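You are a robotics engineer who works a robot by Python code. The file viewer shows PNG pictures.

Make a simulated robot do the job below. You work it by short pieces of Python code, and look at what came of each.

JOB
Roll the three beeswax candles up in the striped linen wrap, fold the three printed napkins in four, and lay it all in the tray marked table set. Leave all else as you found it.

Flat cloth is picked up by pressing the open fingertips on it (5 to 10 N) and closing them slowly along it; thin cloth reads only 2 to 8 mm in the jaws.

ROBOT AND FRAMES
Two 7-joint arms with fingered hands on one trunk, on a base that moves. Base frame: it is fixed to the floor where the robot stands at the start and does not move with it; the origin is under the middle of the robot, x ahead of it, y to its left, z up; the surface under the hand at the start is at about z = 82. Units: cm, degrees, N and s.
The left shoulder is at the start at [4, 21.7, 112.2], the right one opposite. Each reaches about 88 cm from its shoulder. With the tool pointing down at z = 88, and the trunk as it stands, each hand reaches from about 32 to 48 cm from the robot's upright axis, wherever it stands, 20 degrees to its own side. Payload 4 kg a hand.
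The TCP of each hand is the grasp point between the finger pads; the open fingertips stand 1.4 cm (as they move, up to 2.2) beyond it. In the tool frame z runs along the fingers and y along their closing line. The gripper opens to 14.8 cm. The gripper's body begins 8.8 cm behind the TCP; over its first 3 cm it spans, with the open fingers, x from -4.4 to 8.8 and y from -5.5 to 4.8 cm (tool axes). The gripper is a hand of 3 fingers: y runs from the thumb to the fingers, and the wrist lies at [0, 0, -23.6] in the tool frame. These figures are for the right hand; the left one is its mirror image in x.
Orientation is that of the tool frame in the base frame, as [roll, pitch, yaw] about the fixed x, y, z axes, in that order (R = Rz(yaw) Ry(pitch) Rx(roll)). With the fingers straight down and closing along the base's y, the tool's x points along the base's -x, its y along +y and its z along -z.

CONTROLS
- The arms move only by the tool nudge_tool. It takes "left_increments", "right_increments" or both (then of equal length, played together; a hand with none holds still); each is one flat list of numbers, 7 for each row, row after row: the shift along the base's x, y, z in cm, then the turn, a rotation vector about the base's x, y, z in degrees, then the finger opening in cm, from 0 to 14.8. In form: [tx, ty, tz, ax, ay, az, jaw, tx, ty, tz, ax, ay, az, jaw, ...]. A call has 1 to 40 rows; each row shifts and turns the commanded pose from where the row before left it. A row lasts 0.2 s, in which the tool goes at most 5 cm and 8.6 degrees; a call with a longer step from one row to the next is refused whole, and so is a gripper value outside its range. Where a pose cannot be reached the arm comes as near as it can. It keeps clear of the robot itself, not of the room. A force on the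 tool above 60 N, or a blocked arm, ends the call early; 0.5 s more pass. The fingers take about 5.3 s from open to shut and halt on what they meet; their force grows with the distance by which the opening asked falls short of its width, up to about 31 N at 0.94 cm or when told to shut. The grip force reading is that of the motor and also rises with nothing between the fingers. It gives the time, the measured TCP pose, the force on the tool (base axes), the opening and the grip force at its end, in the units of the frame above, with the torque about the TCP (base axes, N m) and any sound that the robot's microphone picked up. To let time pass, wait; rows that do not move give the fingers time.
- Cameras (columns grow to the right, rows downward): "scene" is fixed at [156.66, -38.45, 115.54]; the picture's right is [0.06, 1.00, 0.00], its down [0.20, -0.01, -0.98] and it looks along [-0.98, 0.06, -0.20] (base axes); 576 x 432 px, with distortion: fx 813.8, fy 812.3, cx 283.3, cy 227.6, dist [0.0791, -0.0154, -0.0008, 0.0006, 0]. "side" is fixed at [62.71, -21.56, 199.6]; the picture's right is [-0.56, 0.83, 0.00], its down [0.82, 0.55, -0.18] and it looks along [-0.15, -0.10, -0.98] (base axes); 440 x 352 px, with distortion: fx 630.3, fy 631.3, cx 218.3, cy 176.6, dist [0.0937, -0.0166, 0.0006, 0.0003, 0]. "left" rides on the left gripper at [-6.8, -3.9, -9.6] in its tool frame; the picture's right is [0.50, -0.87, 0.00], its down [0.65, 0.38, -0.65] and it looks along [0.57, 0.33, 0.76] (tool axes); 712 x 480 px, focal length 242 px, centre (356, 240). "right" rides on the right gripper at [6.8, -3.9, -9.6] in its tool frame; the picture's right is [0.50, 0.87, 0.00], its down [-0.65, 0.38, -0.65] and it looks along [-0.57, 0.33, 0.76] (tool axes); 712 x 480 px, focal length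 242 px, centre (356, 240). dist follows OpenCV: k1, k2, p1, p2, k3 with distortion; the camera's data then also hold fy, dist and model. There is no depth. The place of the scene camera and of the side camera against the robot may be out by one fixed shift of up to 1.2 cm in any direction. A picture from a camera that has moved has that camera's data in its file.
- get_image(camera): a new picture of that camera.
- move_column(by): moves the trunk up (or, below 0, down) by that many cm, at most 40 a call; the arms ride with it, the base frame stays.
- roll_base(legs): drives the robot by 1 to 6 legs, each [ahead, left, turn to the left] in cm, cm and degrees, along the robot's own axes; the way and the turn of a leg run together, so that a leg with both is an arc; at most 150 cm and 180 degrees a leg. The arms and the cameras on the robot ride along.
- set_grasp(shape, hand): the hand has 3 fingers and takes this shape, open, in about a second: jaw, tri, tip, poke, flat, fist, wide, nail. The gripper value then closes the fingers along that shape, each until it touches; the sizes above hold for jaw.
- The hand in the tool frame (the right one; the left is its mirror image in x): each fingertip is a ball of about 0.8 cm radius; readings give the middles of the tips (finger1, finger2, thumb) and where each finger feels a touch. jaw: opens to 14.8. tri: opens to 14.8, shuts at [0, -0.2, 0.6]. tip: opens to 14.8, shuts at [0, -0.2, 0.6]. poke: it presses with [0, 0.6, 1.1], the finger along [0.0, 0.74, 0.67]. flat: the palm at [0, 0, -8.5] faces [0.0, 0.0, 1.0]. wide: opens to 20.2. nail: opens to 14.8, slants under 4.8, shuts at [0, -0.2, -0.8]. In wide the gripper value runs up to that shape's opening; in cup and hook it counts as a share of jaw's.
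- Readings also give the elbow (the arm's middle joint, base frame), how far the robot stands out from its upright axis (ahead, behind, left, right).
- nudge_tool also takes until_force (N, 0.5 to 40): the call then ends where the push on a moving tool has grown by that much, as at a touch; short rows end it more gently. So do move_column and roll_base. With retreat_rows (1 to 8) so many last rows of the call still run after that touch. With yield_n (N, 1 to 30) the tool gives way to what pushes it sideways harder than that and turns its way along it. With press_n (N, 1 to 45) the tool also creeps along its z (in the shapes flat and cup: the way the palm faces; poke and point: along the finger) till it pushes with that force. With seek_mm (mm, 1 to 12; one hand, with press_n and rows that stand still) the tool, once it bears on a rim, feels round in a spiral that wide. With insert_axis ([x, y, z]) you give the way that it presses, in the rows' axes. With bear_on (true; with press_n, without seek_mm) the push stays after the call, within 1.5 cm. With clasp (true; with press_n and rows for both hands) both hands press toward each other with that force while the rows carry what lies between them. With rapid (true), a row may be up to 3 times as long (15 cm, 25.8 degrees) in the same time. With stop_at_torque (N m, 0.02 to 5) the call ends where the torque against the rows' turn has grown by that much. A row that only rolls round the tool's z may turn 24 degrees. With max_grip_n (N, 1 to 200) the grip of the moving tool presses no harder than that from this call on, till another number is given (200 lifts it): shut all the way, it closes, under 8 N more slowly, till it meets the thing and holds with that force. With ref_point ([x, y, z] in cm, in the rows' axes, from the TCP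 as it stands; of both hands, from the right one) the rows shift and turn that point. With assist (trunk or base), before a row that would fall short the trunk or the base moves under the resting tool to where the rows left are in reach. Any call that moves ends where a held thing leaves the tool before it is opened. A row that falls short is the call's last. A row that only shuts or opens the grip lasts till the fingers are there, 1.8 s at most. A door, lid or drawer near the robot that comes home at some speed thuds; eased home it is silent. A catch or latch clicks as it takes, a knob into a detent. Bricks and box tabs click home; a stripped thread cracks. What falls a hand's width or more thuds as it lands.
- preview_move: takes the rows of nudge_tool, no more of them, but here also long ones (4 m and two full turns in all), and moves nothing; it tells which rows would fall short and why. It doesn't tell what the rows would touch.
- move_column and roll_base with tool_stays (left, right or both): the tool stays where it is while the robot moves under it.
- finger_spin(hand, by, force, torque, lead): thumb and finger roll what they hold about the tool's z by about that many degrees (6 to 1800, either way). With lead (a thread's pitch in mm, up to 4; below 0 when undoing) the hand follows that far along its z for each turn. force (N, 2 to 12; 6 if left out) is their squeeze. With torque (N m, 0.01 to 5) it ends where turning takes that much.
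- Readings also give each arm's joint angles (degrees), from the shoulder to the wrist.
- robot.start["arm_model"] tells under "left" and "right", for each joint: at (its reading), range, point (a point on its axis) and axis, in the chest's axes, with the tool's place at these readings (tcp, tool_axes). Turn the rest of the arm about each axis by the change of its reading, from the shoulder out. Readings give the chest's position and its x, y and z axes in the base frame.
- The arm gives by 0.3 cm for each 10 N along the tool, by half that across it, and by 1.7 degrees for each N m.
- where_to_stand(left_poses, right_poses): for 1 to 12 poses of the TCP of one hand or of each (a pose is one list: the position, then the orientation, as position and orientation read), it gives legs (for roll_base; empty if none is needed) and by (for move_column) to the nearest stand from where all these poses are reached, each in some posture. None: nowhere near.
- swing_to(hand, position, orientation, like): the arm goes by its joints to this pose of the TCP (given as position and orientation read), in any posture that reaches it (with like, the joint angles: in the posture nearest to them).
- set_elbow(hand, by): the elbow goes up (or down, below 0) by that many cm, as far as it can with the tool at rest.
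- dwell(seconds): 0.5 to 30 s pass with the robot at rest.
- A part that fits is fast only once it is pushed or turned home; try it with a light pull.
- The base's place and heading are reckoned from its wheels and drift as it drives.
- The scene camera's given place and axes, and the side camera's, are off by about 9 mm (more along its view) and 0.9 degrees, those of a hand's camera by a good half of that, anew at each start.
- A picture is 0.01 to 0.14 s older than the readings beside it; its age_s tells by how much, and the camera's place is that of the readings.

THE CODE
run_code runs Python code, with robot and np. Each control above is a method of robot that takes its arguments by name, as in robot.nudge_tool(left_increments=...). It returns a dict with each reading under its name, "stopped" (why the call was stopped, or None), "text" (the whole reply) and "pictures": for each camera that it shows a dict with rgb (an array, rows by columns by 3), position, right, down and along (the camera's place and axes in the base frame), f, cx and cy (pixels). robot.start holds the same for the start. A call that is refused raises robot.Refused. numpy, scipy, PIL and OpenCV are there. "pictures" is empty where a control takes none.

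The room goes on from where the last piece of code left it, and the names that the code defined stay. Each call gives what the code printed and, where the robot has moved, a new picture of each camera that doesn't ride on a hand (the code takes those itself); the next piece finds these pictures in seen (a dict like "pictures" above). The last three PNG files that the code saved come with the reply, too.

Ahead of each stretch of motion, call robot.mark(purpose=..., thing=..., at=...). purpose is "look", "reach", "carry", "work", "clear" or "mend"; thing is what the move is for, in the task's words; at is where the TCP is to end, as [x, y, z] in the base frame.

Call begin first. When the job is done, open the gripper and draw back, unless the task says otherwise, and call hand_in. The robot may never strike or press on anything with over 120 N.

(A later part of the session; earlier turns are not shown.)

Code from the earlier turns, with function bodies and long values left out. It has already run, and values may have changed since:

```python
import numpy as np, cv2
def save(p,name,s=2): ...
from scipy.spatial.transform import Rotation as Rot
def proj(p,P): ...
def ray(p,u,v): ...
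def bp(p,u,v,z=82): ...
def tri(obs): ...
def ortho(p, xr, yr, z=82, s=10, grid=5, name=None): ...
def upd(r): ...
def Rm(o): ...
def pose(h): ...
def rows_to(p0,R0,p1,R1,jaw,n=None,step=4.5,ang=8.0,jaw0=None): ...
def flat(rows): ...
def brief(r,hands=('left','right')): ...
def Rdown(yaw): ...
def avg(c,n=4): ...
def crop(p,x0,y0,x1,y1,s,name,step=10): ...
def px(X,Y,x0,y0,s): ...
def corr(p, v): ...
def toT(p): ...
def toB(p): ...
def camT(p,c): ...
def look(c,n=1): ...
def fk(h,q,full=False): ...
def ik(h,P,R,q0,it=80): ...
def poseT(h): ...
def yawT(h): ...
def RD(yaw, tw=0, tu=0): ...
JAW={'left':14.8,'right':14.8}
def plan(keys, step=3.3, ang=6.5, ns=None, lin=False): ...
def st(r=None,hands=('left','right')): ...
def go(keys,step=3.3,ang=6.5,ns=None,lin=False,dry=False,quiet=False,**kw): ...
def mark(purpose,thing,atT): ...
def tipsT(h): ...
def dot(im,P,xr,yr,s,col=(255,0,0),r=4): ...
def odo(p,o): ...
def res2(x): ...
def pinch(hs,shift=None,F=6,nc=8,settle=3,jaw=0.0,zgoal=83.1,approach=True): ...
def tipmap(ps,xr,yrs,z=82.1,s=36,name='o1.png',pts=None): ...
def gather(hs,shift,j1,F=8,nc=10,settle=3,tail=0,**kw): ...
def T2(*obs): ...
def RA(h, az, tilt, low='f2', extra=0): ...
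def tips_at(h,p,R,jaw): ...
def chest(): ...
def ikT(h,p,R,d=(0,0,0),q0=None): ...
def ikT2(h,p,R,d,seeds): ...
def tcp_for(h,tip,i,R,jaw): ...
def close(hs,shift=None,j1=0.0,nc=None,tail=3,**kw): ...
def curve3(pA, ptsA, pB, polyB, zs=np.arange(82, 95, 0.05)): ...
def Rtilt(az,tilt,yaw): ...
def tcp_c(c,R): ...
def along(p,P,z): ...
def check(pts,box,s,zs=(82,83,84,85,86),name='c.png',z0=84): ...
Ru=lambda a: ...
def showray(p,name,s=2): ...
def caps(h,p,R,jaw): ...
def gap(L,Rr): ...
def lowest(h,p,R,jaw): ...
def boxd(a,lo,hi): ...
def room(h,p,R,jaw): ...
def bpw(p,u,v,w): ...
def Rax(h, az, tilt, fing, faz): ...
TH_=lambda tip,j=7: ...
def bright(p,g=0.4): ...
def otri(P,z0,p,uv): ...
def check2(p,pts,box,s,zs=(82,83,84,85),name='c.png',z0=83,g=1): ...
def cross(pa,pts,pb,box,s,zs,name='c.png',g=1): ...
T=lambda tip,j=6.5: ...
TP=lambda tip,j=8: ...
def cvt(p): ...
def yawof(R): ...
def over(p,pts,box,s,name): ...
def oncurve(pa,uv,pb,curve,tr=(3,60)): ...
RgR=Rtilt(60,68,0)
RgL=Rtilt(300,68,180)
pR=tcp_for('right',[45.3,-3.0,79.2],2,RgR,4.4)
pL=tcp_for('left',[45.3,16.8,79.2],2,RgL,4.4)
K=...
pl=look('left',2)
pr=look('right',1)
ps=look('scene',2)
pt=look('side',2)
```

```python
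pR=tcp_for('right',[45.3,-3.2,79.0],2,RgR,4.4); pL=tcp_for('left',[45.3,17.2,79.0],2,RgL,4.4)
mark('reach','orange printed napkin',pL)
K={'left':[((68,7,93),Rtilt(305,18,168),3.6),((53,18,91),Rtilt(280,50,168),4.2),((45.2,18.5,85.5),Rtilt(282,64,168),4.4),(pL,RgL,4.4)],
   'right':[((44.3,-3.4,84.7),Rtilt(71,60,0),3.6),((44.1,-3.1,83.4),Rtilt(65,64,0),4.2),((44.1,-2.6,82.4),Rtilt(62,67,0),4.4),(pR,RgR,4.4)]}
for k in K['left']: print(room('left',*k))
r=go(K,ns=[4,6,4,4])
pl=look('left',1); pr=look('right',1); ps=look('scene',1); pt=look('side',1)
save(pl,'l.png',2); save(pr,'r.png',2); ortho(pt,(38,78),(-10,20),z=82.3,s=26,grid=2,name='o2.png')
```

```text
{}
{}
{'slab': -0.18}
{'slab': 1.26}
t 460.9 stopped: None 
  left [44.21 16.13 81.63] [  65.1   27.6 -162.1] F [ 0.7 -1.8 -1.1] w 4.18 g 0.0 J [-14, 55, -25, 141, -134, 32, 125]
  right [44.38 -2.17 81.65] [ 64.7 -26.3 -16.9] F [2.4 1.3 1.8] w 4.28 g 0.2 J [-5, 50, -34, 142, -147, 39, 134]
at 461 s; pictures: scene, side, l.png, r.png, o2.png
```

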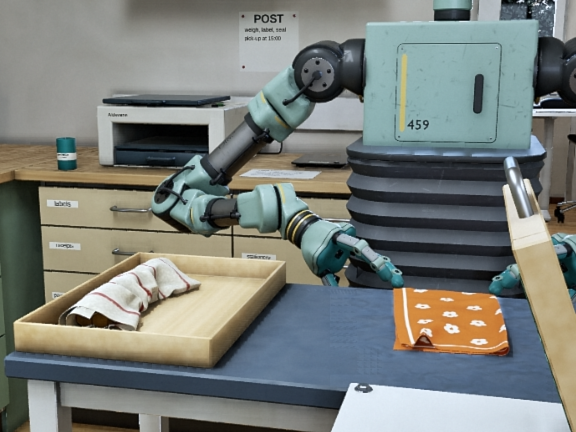

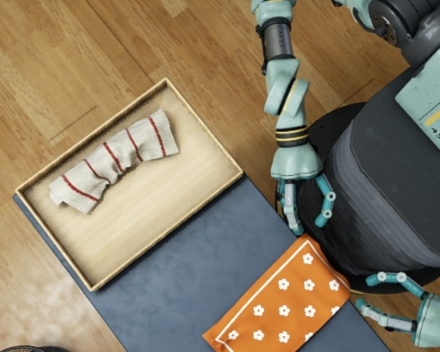

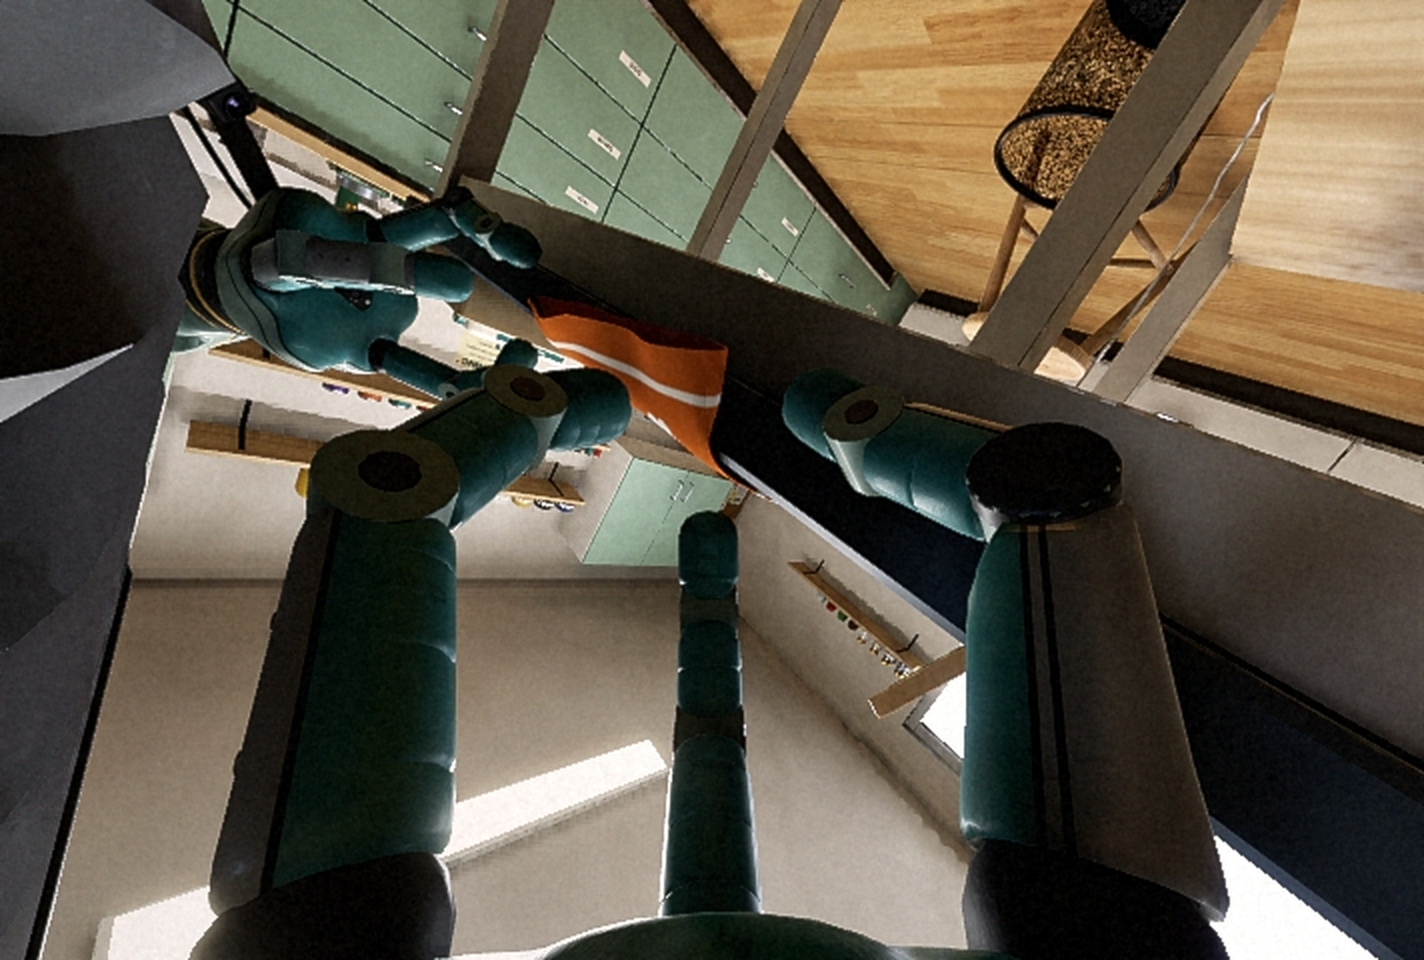

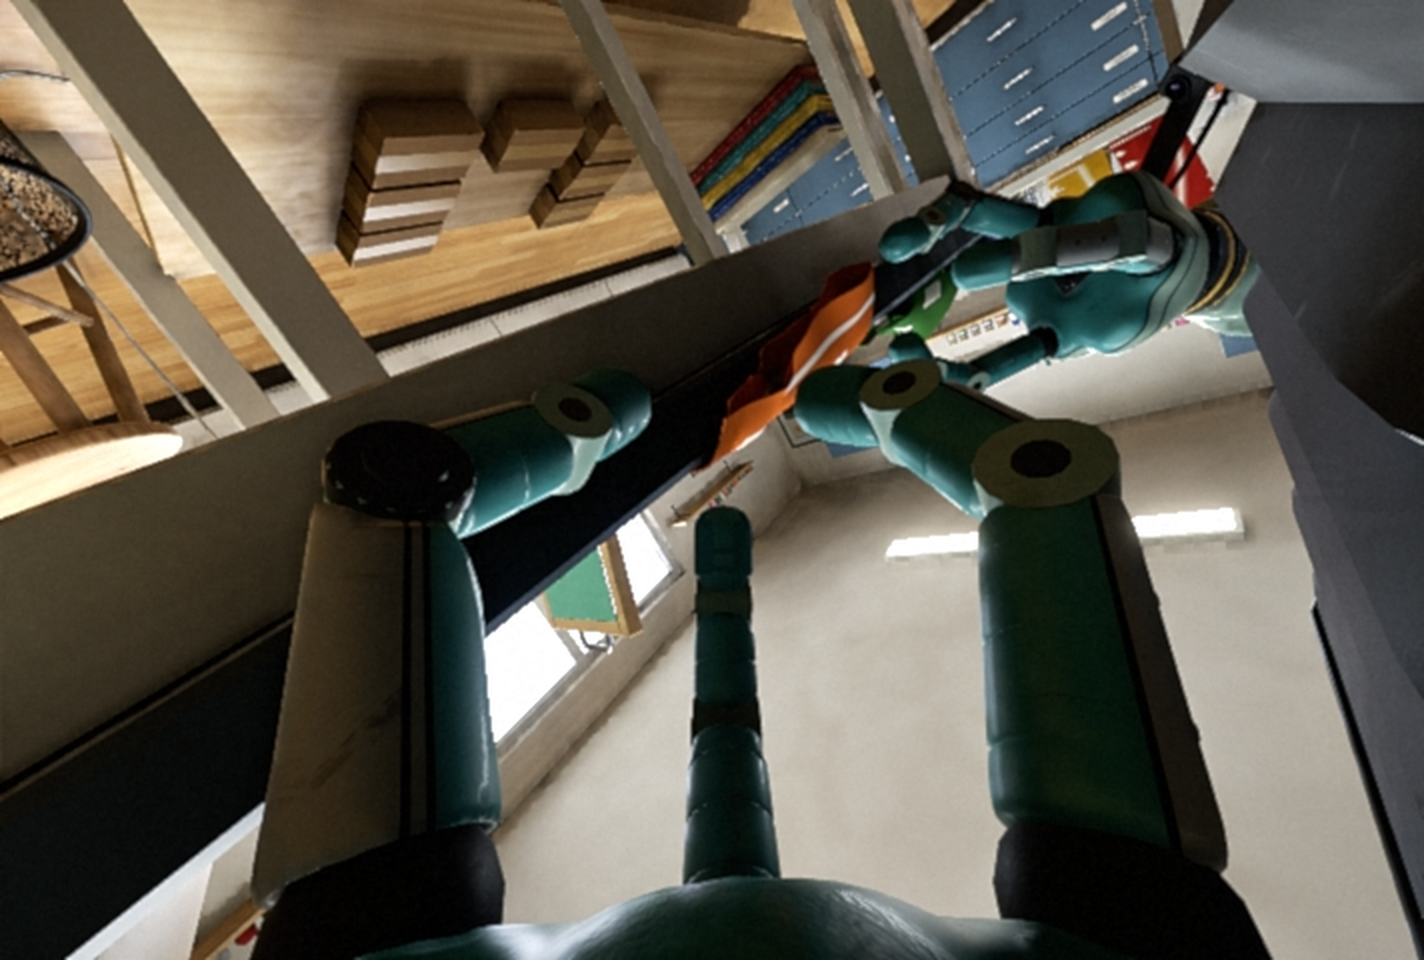

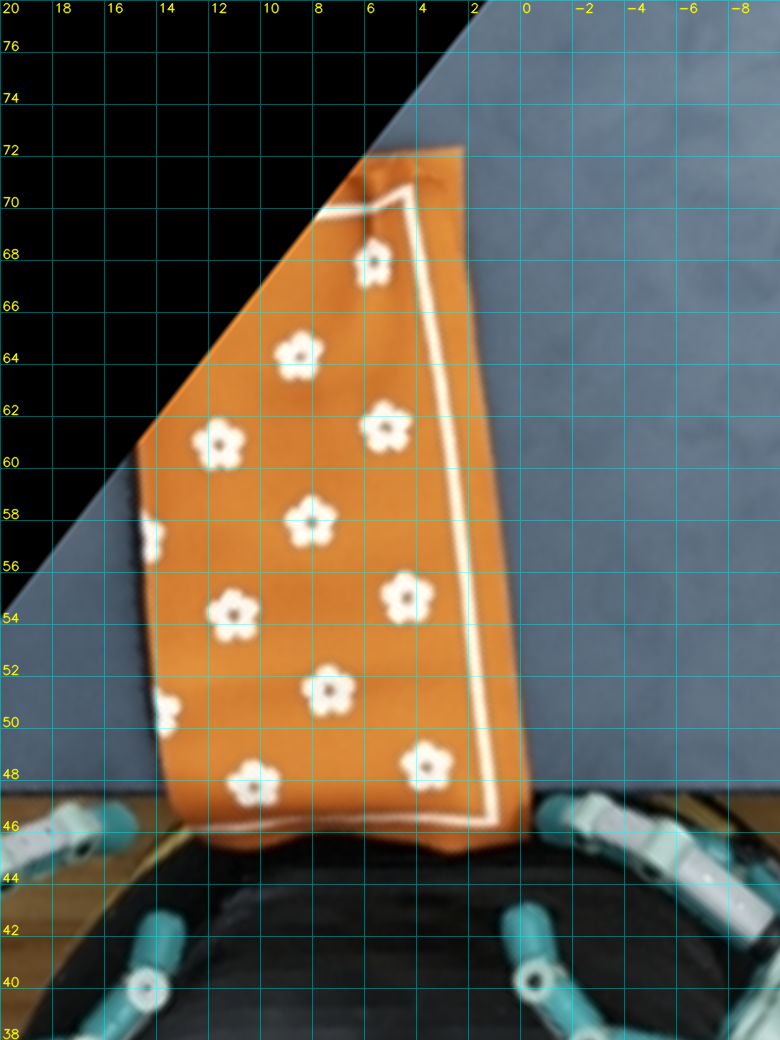

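```python
crop(pl,250,130,400,260,8,'l.png'); crop(pr,330,115,460,250,8,'r.png')
print('fold end',tri([(pl,363,174.5),(pr,436,131.5)]))
print('hem corner',tri([(pl,264,151),(pr,364,200)]))
```

```text
fold end (array([45.41, 13.61, 79.  ]), [0.3, 0.3])
hem corner (array([45.34,  0.32, 80.85]), [0.26, 0.26])
at 461 s; pictures: l.png, r.png
```

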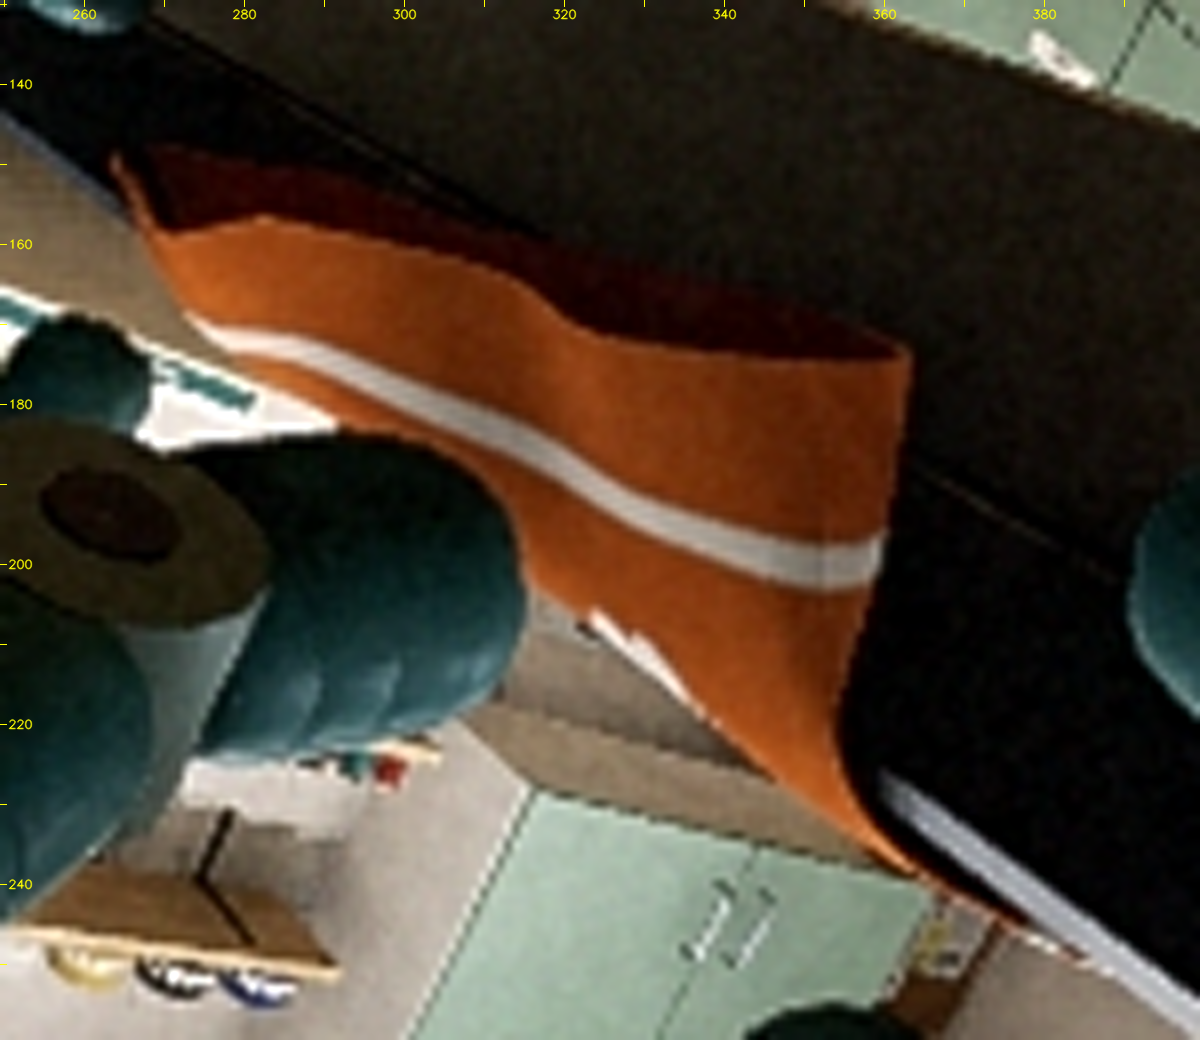

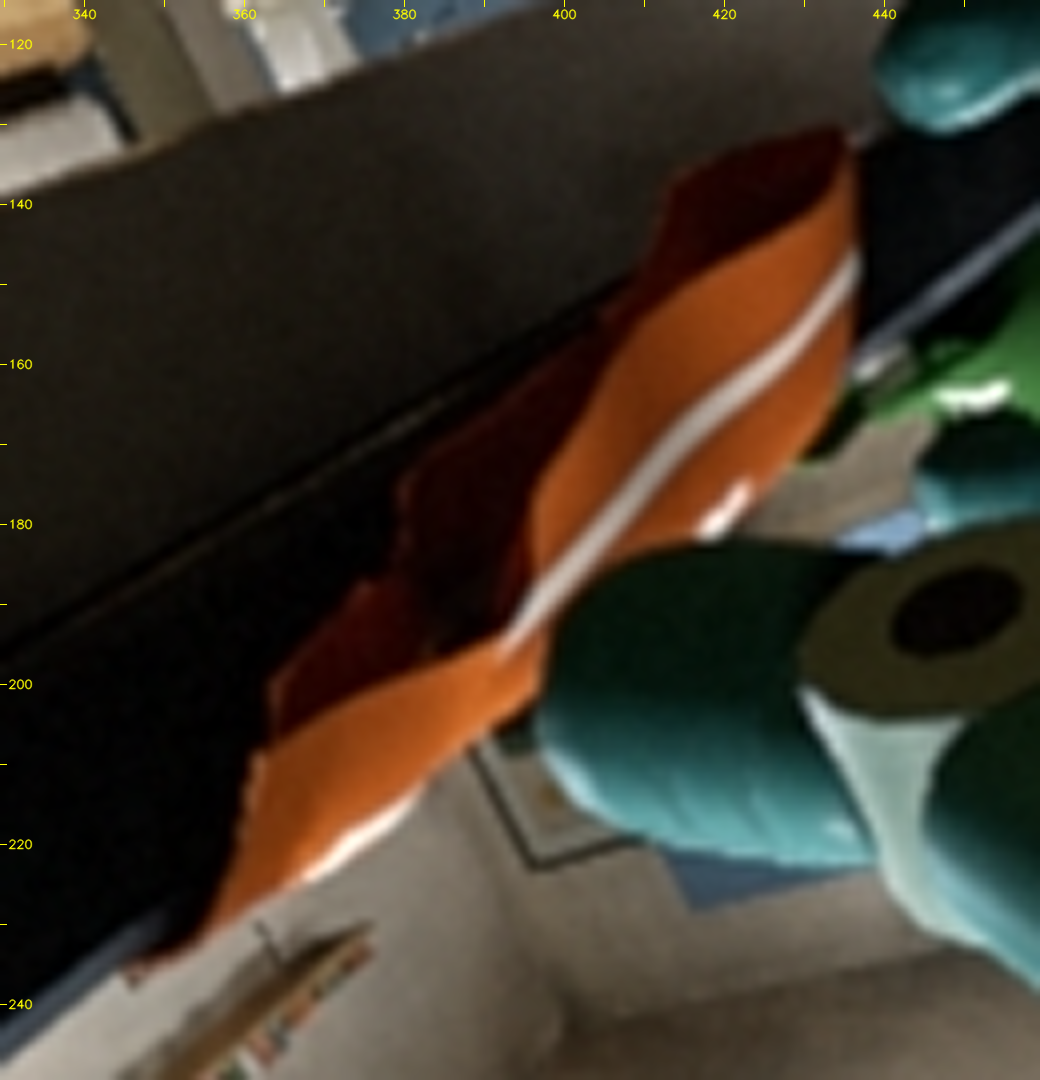

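```python
def pathcheck(K,ns,lin=False):
    rows=plan(K,ns=ns,lin=lin); st0={h:list(poseT(h)) for h in rows}; out=[]
    n=len(next(iter(rows.values()))); worst={}; gmin=(99,0)
    for i in range(n):
        cur={}
        for h in ('left','right'):
            if h in rows:
                r_=rows[h][i]; st0[h][0]=st0[h][0]+toT(np.array(r_[:3])); st0[h][1]=Rot.from_rotvec(toT(np.array(r_[3:6])),degrees=True)*st0[h][1]
                cur[h]=(st0[h][0],st0[h][1],r_[6])
                for k,v in room(h,*cur[h]).items():
                    if v<worst.get((h,k),(9,0))[0]: worst[(h,k)]=(v,i)
            else: cur[h]=(*poseT(h),JAW[h])
        g=gap(cur['left'],cur['right'])[0]
        if g<gmin[0]: gmin=(float(g),i)
    print('room',worst,'gap',gmin); return min([v[0] for v in worst.values()]+[9]),gmin[0]
def TH_(h,tip,R,jaw): return (tcp_for(h,tip,2,R,jaw),R,jaw)
KR=[((46.1,-0.9,78.3),5.0),((46.6,1.5,78.4),5.0),((46.25,1.6,79.7),3.6),((46.05,1.6,80.6),1.8),((46.0,1.6,80.9),0)]
KL=[((46.1,15.4,77.6),5.8),((46.75,12.3,77.6),5.8),((46.3,12.1,79.1),4.2),((46.05,12.0,80.2),2.2),((45.95,12.0,80.5),0)]
K={'left':[TH_('left',p,RgL,j) for p,j in KL],'right':[TH_('right',p,RgR,j) for p,j in KR]}
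pathcheck(K,[3,3,4,4,4]); go(K,ns=[3,3,4,4,4],dry=True)
for h in K:
    for k in K[h]: print(h,tips_at(h,*k).round(1).tolist(),room(h,*k))
```

```text
room {('left', 'slab'): (0.16, 6), ('right', 'slab'): (0.21, 7), ('left', 'apron'): (2.2, 5), ('right', 'apron'): (2.35, 5)} gap (1.93, 5)
18 rows; every row is in reach
left fingertips at the last pose, as now bent (base frame): [[44.2, -3.3, 81.1], [48.7, -3.2, 83.6], [48.4, -1.2, 78.8]]
right fingertips at the last pose, as now bent (base frame): [[42.4, -9.6, 81.5], [46.0, -12.1, 83.9], [44.7, -13.5, 79.2]]
left [[41.9, 11.6, 80.6], [47.3, 13.3, 83.5], [46.1, 15.4, 77.6]] {'slab': 0.69}
left [[42.5, 8.5, 80.6], [48.0, 10.2, 83.5], [46.8, 12.3, 77.6]] {'slab': 0.69, 'apron': 2.2}
left [[43.0, 9.1, 81.4], [47.2, 10.5, 83.8], [46.3, 12.1, 79.1]] {'slab': 0.31}
left [[43.9, 10.0, 81.7], [46.7, 10.9, 83.3], [46.0, 12.0, 80.2]] {'slab': 0.45}
left [[45.0, 11.2, 81.1], [46.2, 11.6, 81.8], [46.0, 12.0, 80.5]] {'slab': 0.29}
right [[42.3, 2.5, 80.9], [47.2, 1.0, 83.6], [46.1, -0.9, 78.3]] {'slab': 0.76}
right [[42.8, 4.9, 81.0], [47.7, 3.4, 83.7], [46.6, 1.5, 78.4]] {'slab': 0.57, 'apron': 2.35}
right [[43.3, 4.3, 81.8], [47.1, 3.1, 83.9], [46.2, 1.6, 79.7]] {'slab': 0.25}
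right [[44.1, 3.4, 82.0], [46.6, 2.6, 83.3], [46.0, 1.6, 80.6]] {'slab': 0.45}
right [[45.1, 2.4, 81.5], [46.3, 2.0, 82.2], [46.0, 1.6, 80.9]] {'slab': 0.26}
at 461 s; pictures: scene, side
```

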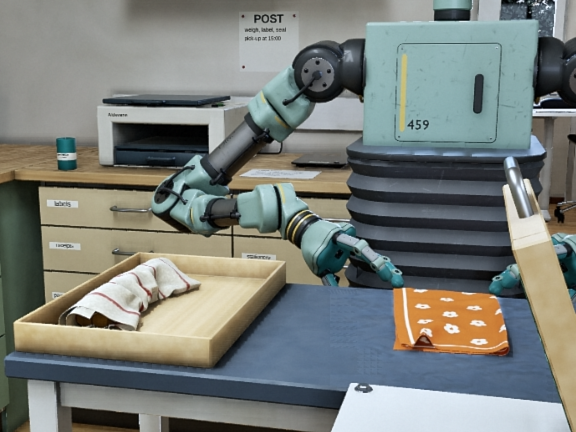

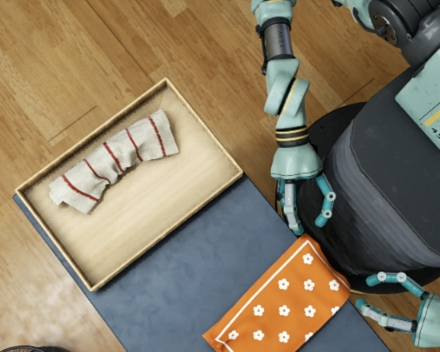

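```python
KR=[((46.1,-1.0,78.3),5.0),((46.55,1.2,78.4),5.0),((46.2,1.25,79.7),3.8),((46.05,1.25,80.6),1.8),((46.0,1.25,80.9),0)]
KL=[((46.1,15.4,77.6),5.8),((46.7,12.6,77.6),5.8),((46.25,12.45,79.1),4.4),((46.05,12.4,80.2),2.2),((45.95,12.4,80.5),0)]
K={'left':[TH_('left',p,RgL,j) for p,j in KL[:3]],'right':[TH_('right',p,RgR,j) for p,j in KR[:3]]}
mark('reach','orange printed napkin',K['left'][-1][0])
r=go(K,ns=[4,3,4])
print(tipsT('left').round(1),tipsT('right').round(1))
pl=look('left',1); pr=look('right',1)
crop(pl,200,100,480,320,4,'l.png'); crop(pr,240,100,520,320,4,'r.png')
```

```text
11 rows; right hand would fall short: row 11 (row 11: the arm would meet the robot's body; short by 0.3 cm and 0.0 degrees; the last pose is in reach with the trunk moved by 5.0 cm; with assist the robot looks for a place from which the rows are in reach)
left fingertips at the last pose, as now bent (base frame): [[43.7, -3.9, 81.5], [48.2, -3.8, 83.9], [47.9, -1.8, 79.1]]
right fingertips at the last pose, as now bent (base frame): [[42.3, -8.9, 81.8], [45.9, -11.4, 84.2], [44.6, -12.8, 79.5]]
Traceback (most recent call last):
  File "code165", line 5, in <module>
    r=go(K,ns=[4,3,4])
  File "code11", line 47, in go
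    raise RuntimeError('not in reach')
RuntimeError: not in reach
at 461 s; pictures: scene, side
```

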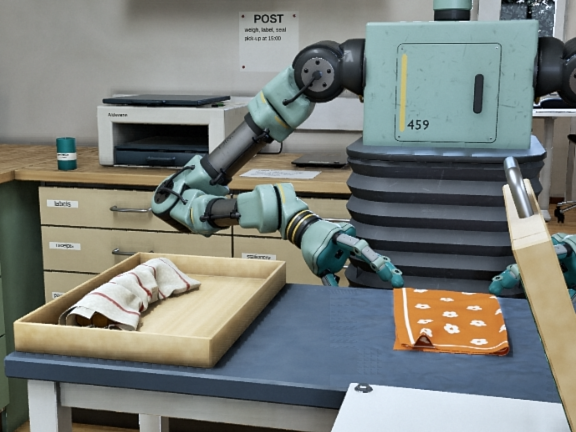

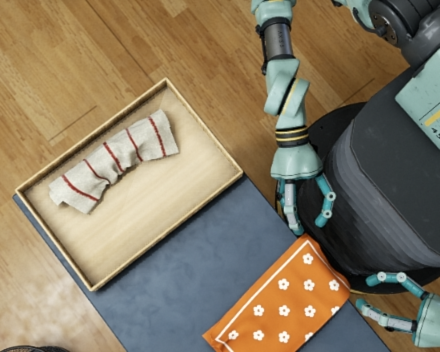

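```python
mark('reach','orange printed napkin',K['left'][-1][0])
r=upd(robot.roll_base(legs=[[-4,0,0]],tool_stays='both')); st(r); print(r['robot x, y, heading'])
pl=look('left',1); pr=look('right',1); pt=look('side',1)
print('fold end',tri([(pl,363,174.5),(pr,436,131.5)]))
crop(pl,250,130,400,260,6,'l.png'); crop(pr,330,115,460,250,6,'r.png')
go(K,ns=[4,3,4],dry=True)
```

```text
t 462.7 stopped: None 
  left [44.26 16.21 81.66] [  65.1   27.6 -162. ] F [ 1.  -2.2 -0.8] w 4.18 g 0.0 J [-4, 54, -28, 136, -129, 34, 123]
  right [44.49 -2.15 81.68] [ 64.7 -26.3 -16.9] F [3.4 2.  2.2] w 4.28 g 0.0 J [2, 49, -35, 137, -141, 40, 131]
[10.2, 2.28, -17.2]
fold end (array([45.49, 13.65, 79.01]), [0.3, 0.3])
11 rows; every row is in reach
left fingertips at the last pose, as now bent (base frame): [[43.8, -3.9, 81.5], [48.3, -3.8, 83.9], [47.9, -1.9, 79.1]]
right fingertips at the last pose, as now bent (base frame): [[42.3, -8.9, 81.8], [45.9, -11.3, 84.2], [44.5, -12.7, 79.4]]
at 463 s; pictures: scene, side, l.png, r.png
```

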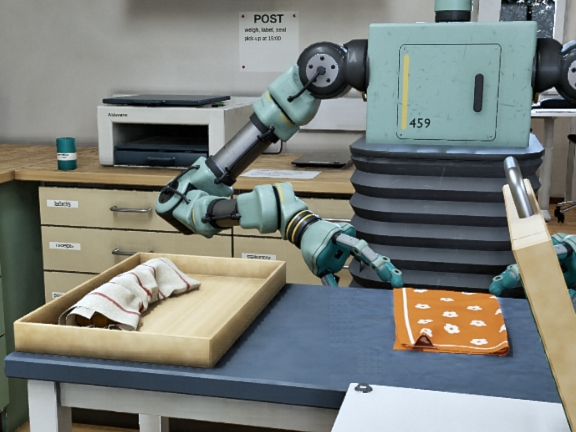

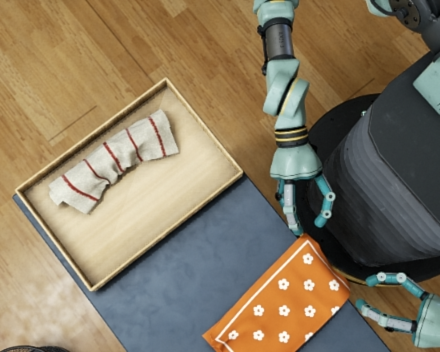

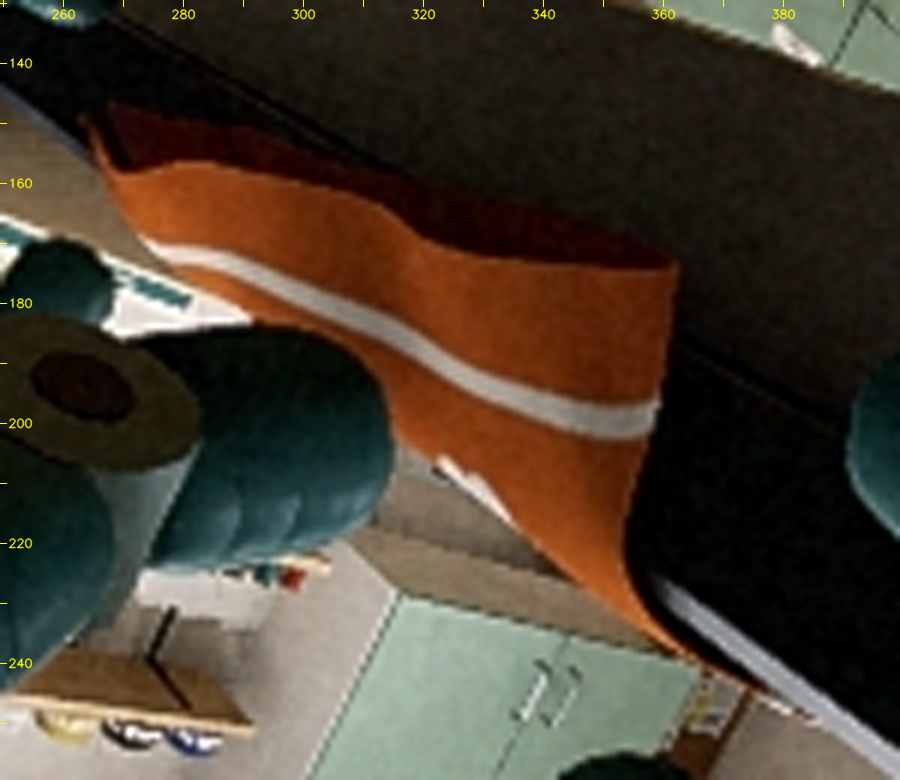

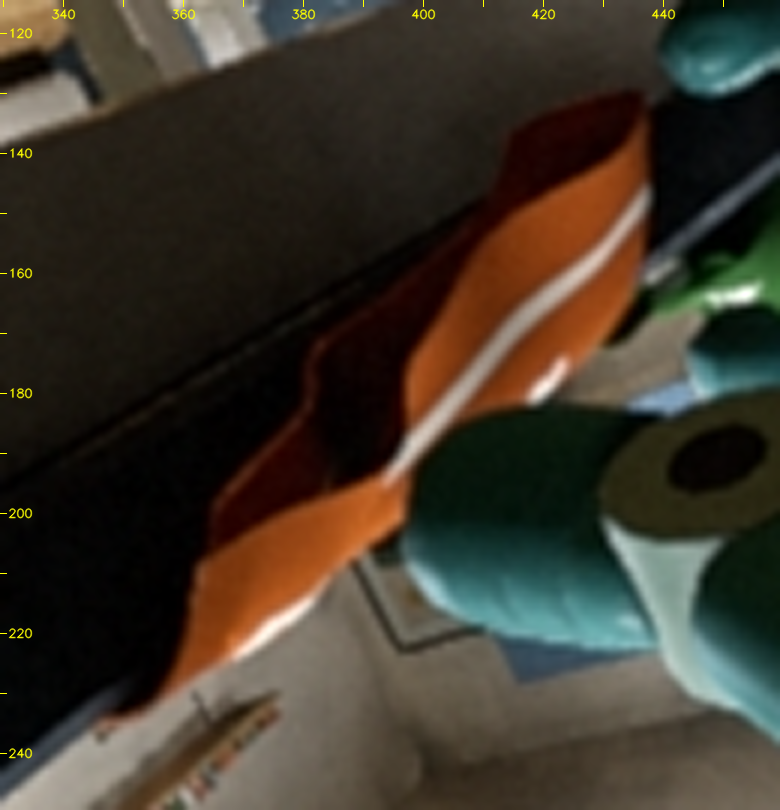

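```python
r=go(K,ns=[4,3,4])
print(tipsT('left').round(1),tipsT('right').round(1))
pl=look('left',1); pr=look('right',1)
crop(pl,200,100,480,320,4,'l.png'); crop(pr,240,100,520,320,4,'r.png')
```

```text
t 465.5 stopped: None 
  left [45.17 11.34 81.71] [  65.1   27.6 -162.1] F [ 0.9 -1.8 -2.1] w 3.16 g 1.7 J [1, 44, -32, 137, -143, 45, 127]
  right [45.18  2.25 82.1 ] [ 65.  -27.6 -17.9] F [2.6 2.2 1.2] w 3.78 g 0.1 J [5, 39, -38, 138, -153, 50, 133]
[[43.7 10.  81.5]
 [46.5 11.  83.2]
 [46.  12.1 79.8]] [[43.1  4.1 81.9]
 [47.   2.8 84.1]
 [46.3  1.3 79.6]]
at 466 s; pictures: scene, side, l.png, r.png
```

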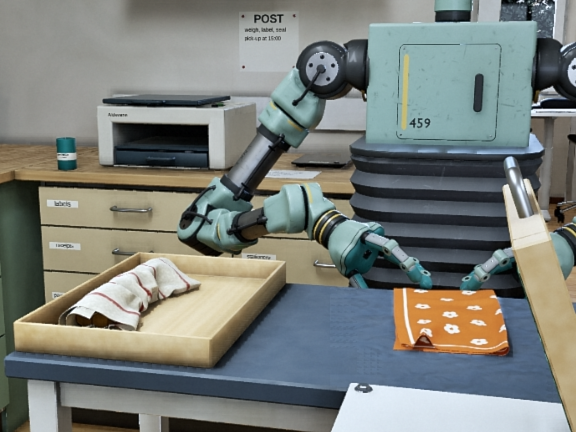

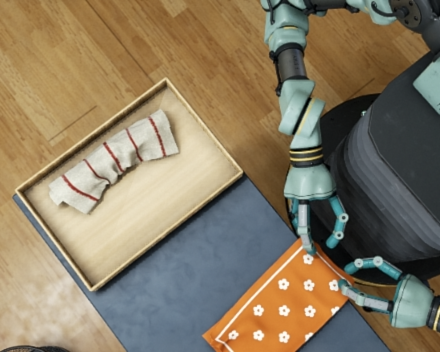

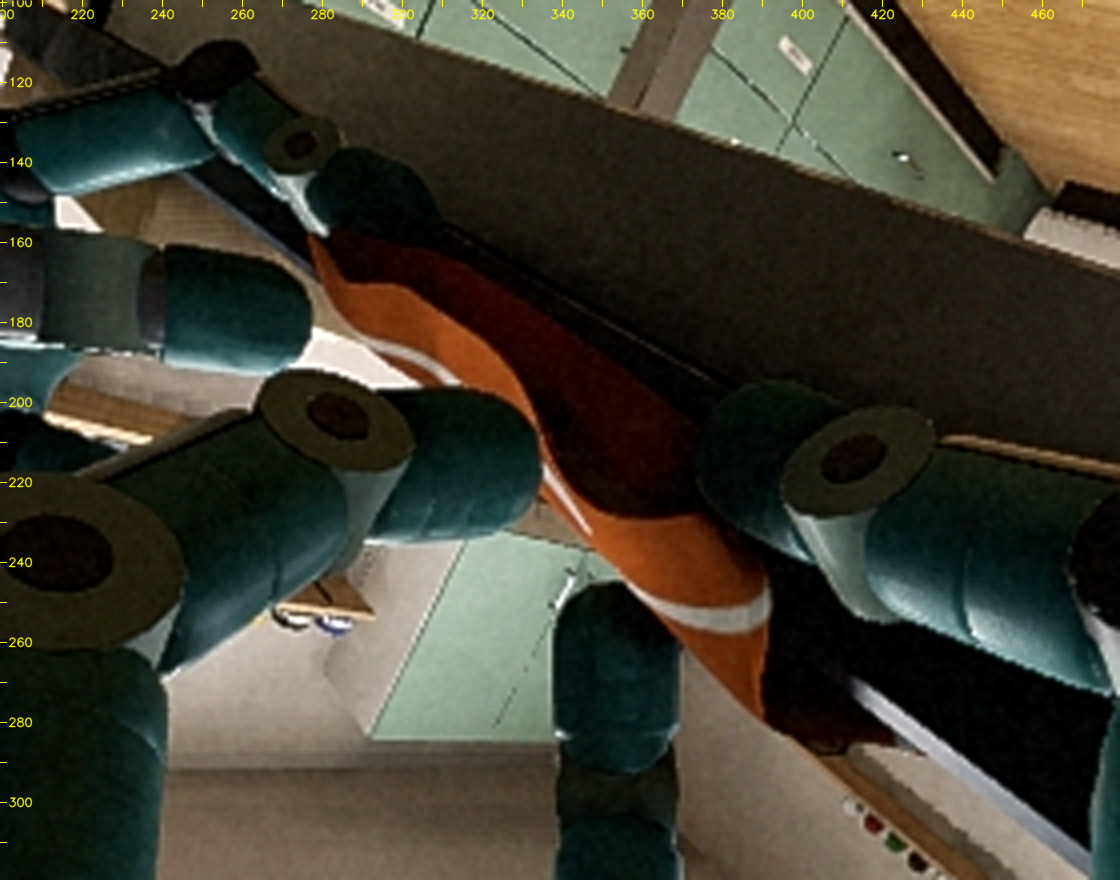

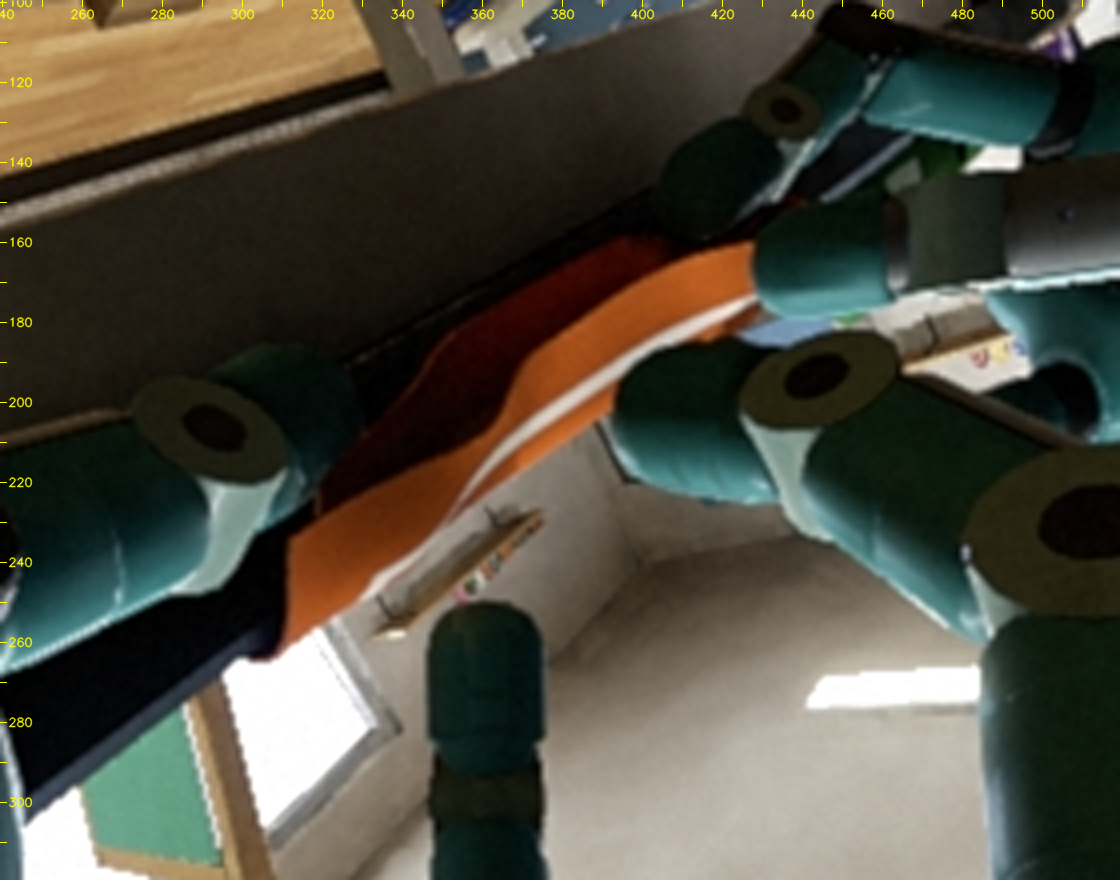

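```python
KR2=[((46.05,1.25,80.6),1.8),((46.0,1.25,80.95),0)]
KL2=[((46.05,12.4,80.4),1.8),((45.95,12.4,80.7),0)]
K={'left':[TH_('left',p,RgL,j) for p,j in KL2]+[(None,None,0)],'right':[TH_('right',p,RgR,j) for p,j in KR2]+[(None,None,0)]}
r=go(K,ns=[4,4,3],max_grip_n=15)
print(tipsT('left').round(1),tipsT('right').round(1))
pl=look('left',1); pr=look('right',1); pt=look('side',1)
crop(pl,200,100,480,320,4,'l.png'); crop(pr,240,100,520,320,4,'r.png'); ortho(pt,(38,58),(-6,18),z=82.3,s=36,grid=2,name='o2.png')
```

```text
t 468.0 stopped: None 
  left [45.44 12.49 81.56] [  65.1   27.6 -162.1] F [ 0.1 -2.6 -1.7] w 1.28 g 14.8 J [0, 46, -31, 136, -139, 43, 126]
  right [45.58  1.17 81.8 ] [ 65.  -27.6 -17.9] F [1.7 2.8 3.1] w 0.0 g 15.2 J [4, 41, -37, 137, -150, 48, 132]
[[44.9 12.  81.5]
 [46.  12.3 82.1]
 [45.9 12.6 80.6]] [[45.2  2.3 81.5]
 [45.9  1.8 82.1]
 [46.2  1.4 80.9]]
at 470 s; pictures: scene, side, l.png, r.png, o2.png
```

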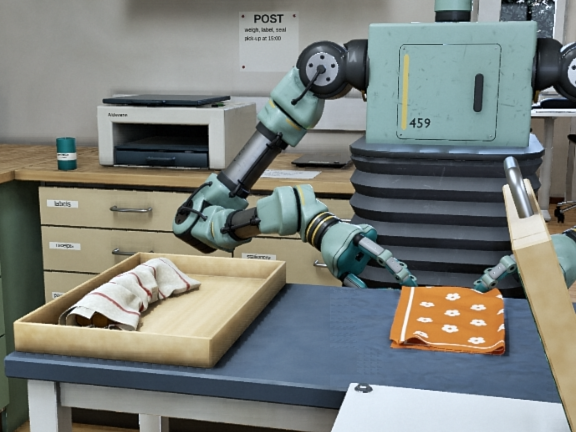

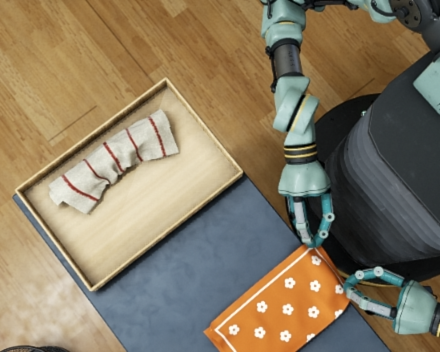

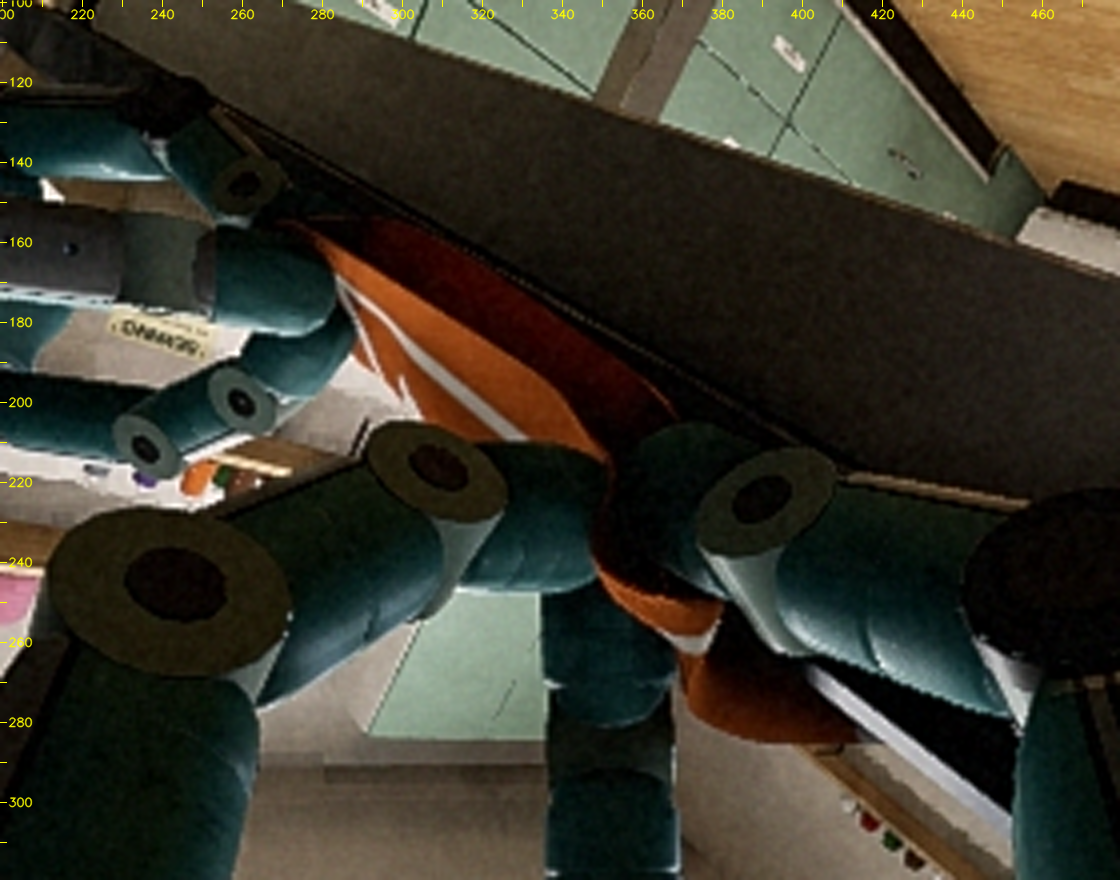

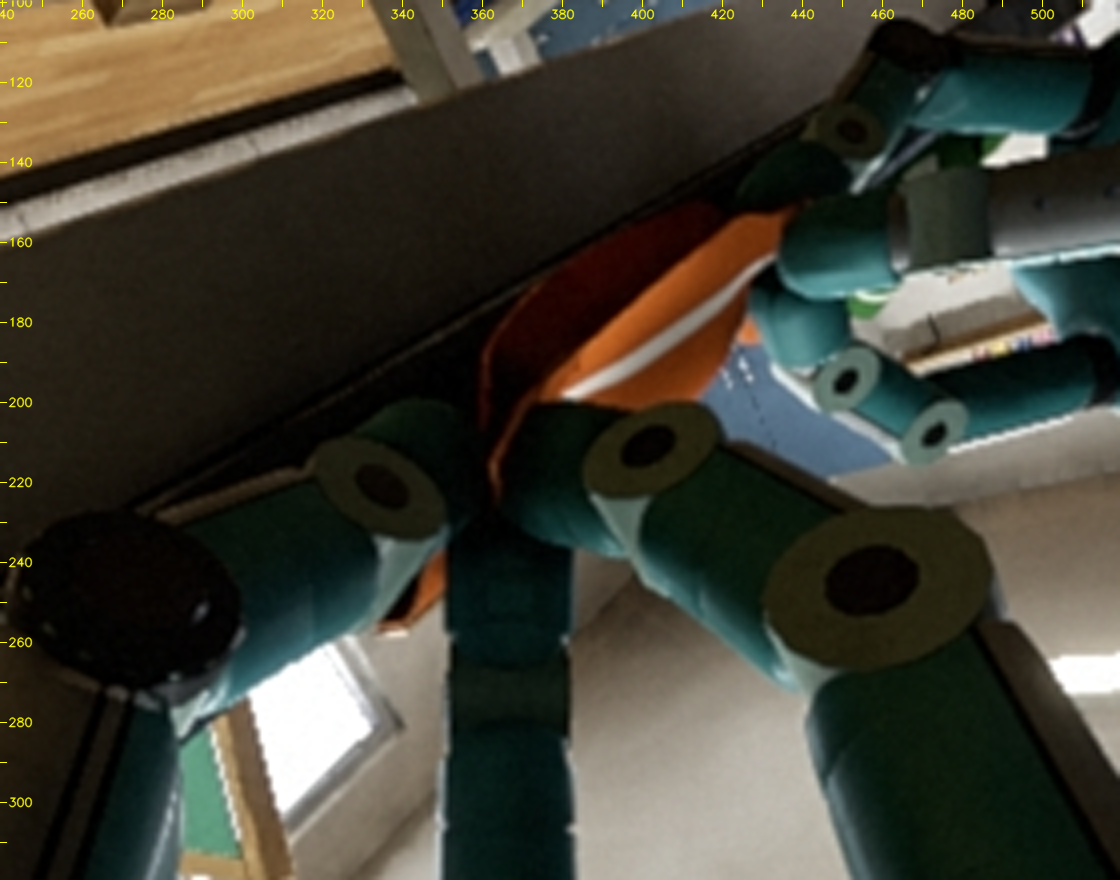

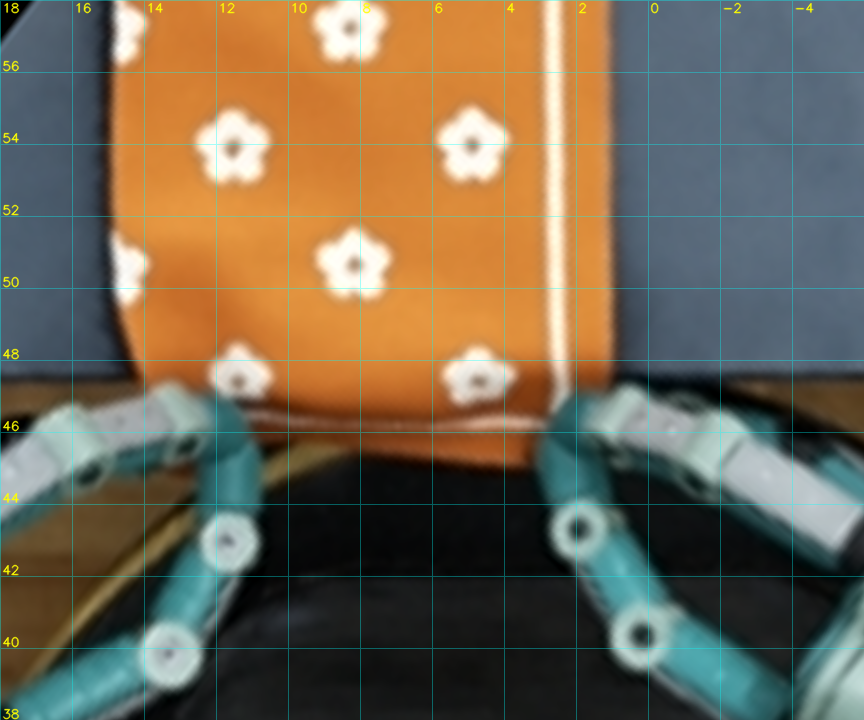

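```python
mark('carry','orange printed napkin',[66,-18.5,111])
def pitch(R,a): return Rot.from_rotvec([0,a,0],degrees=True)*R   # + turns the tool from pointing ahead to pointing down
pL,_=poseT('left'); pR,_=poseT('right')
K={'left':[(pL+[-0.1,0,2.5],pitch(RgL,3),0),(pL+[2.0,0,9],pitch(RgL,14),0)],'right':[(pR+[-0.1,0,2.5],pitch(RgR,3),0),(pR+[1.9,0,8.8],pitch(RgR,14),0)]}
pathcheck(K,[2,4])
r=go(K,ns=[2,4])
pl=look('left',1); pr=look('right',1); pt=look('side',1); ps=look('scene',1)
crop(pl,160,20,520,320,3,'l.png'); crop(pr,200,20,560,320,3,'r.png'); crop(ps,350,190,540,380,5,'a.png')
```

```text
room {('left', 'slab'): (0.67, 0), ('right', 'slab'): (0.54, 0)} gap (7.86, 0)
t 472.4 stopped: None 
  left [47.41 12.46 90.55] [  60.5   14.3 -163.8] F [ 0.1 -2.4 -0.3] w 0.96 g 15.0 J [21, 46, -28, 142, -134, 70, 142]
  right [47.41  1.12 90.55] [ 60.7 -14.5 -16.2] F [2.2 1.3 1.3] w 0.0 g 15.2 J [25, 40, -33, 143, -143, 74, 145]
at 475 s; pictures: scene, side, l.png, r.png, a.png
```

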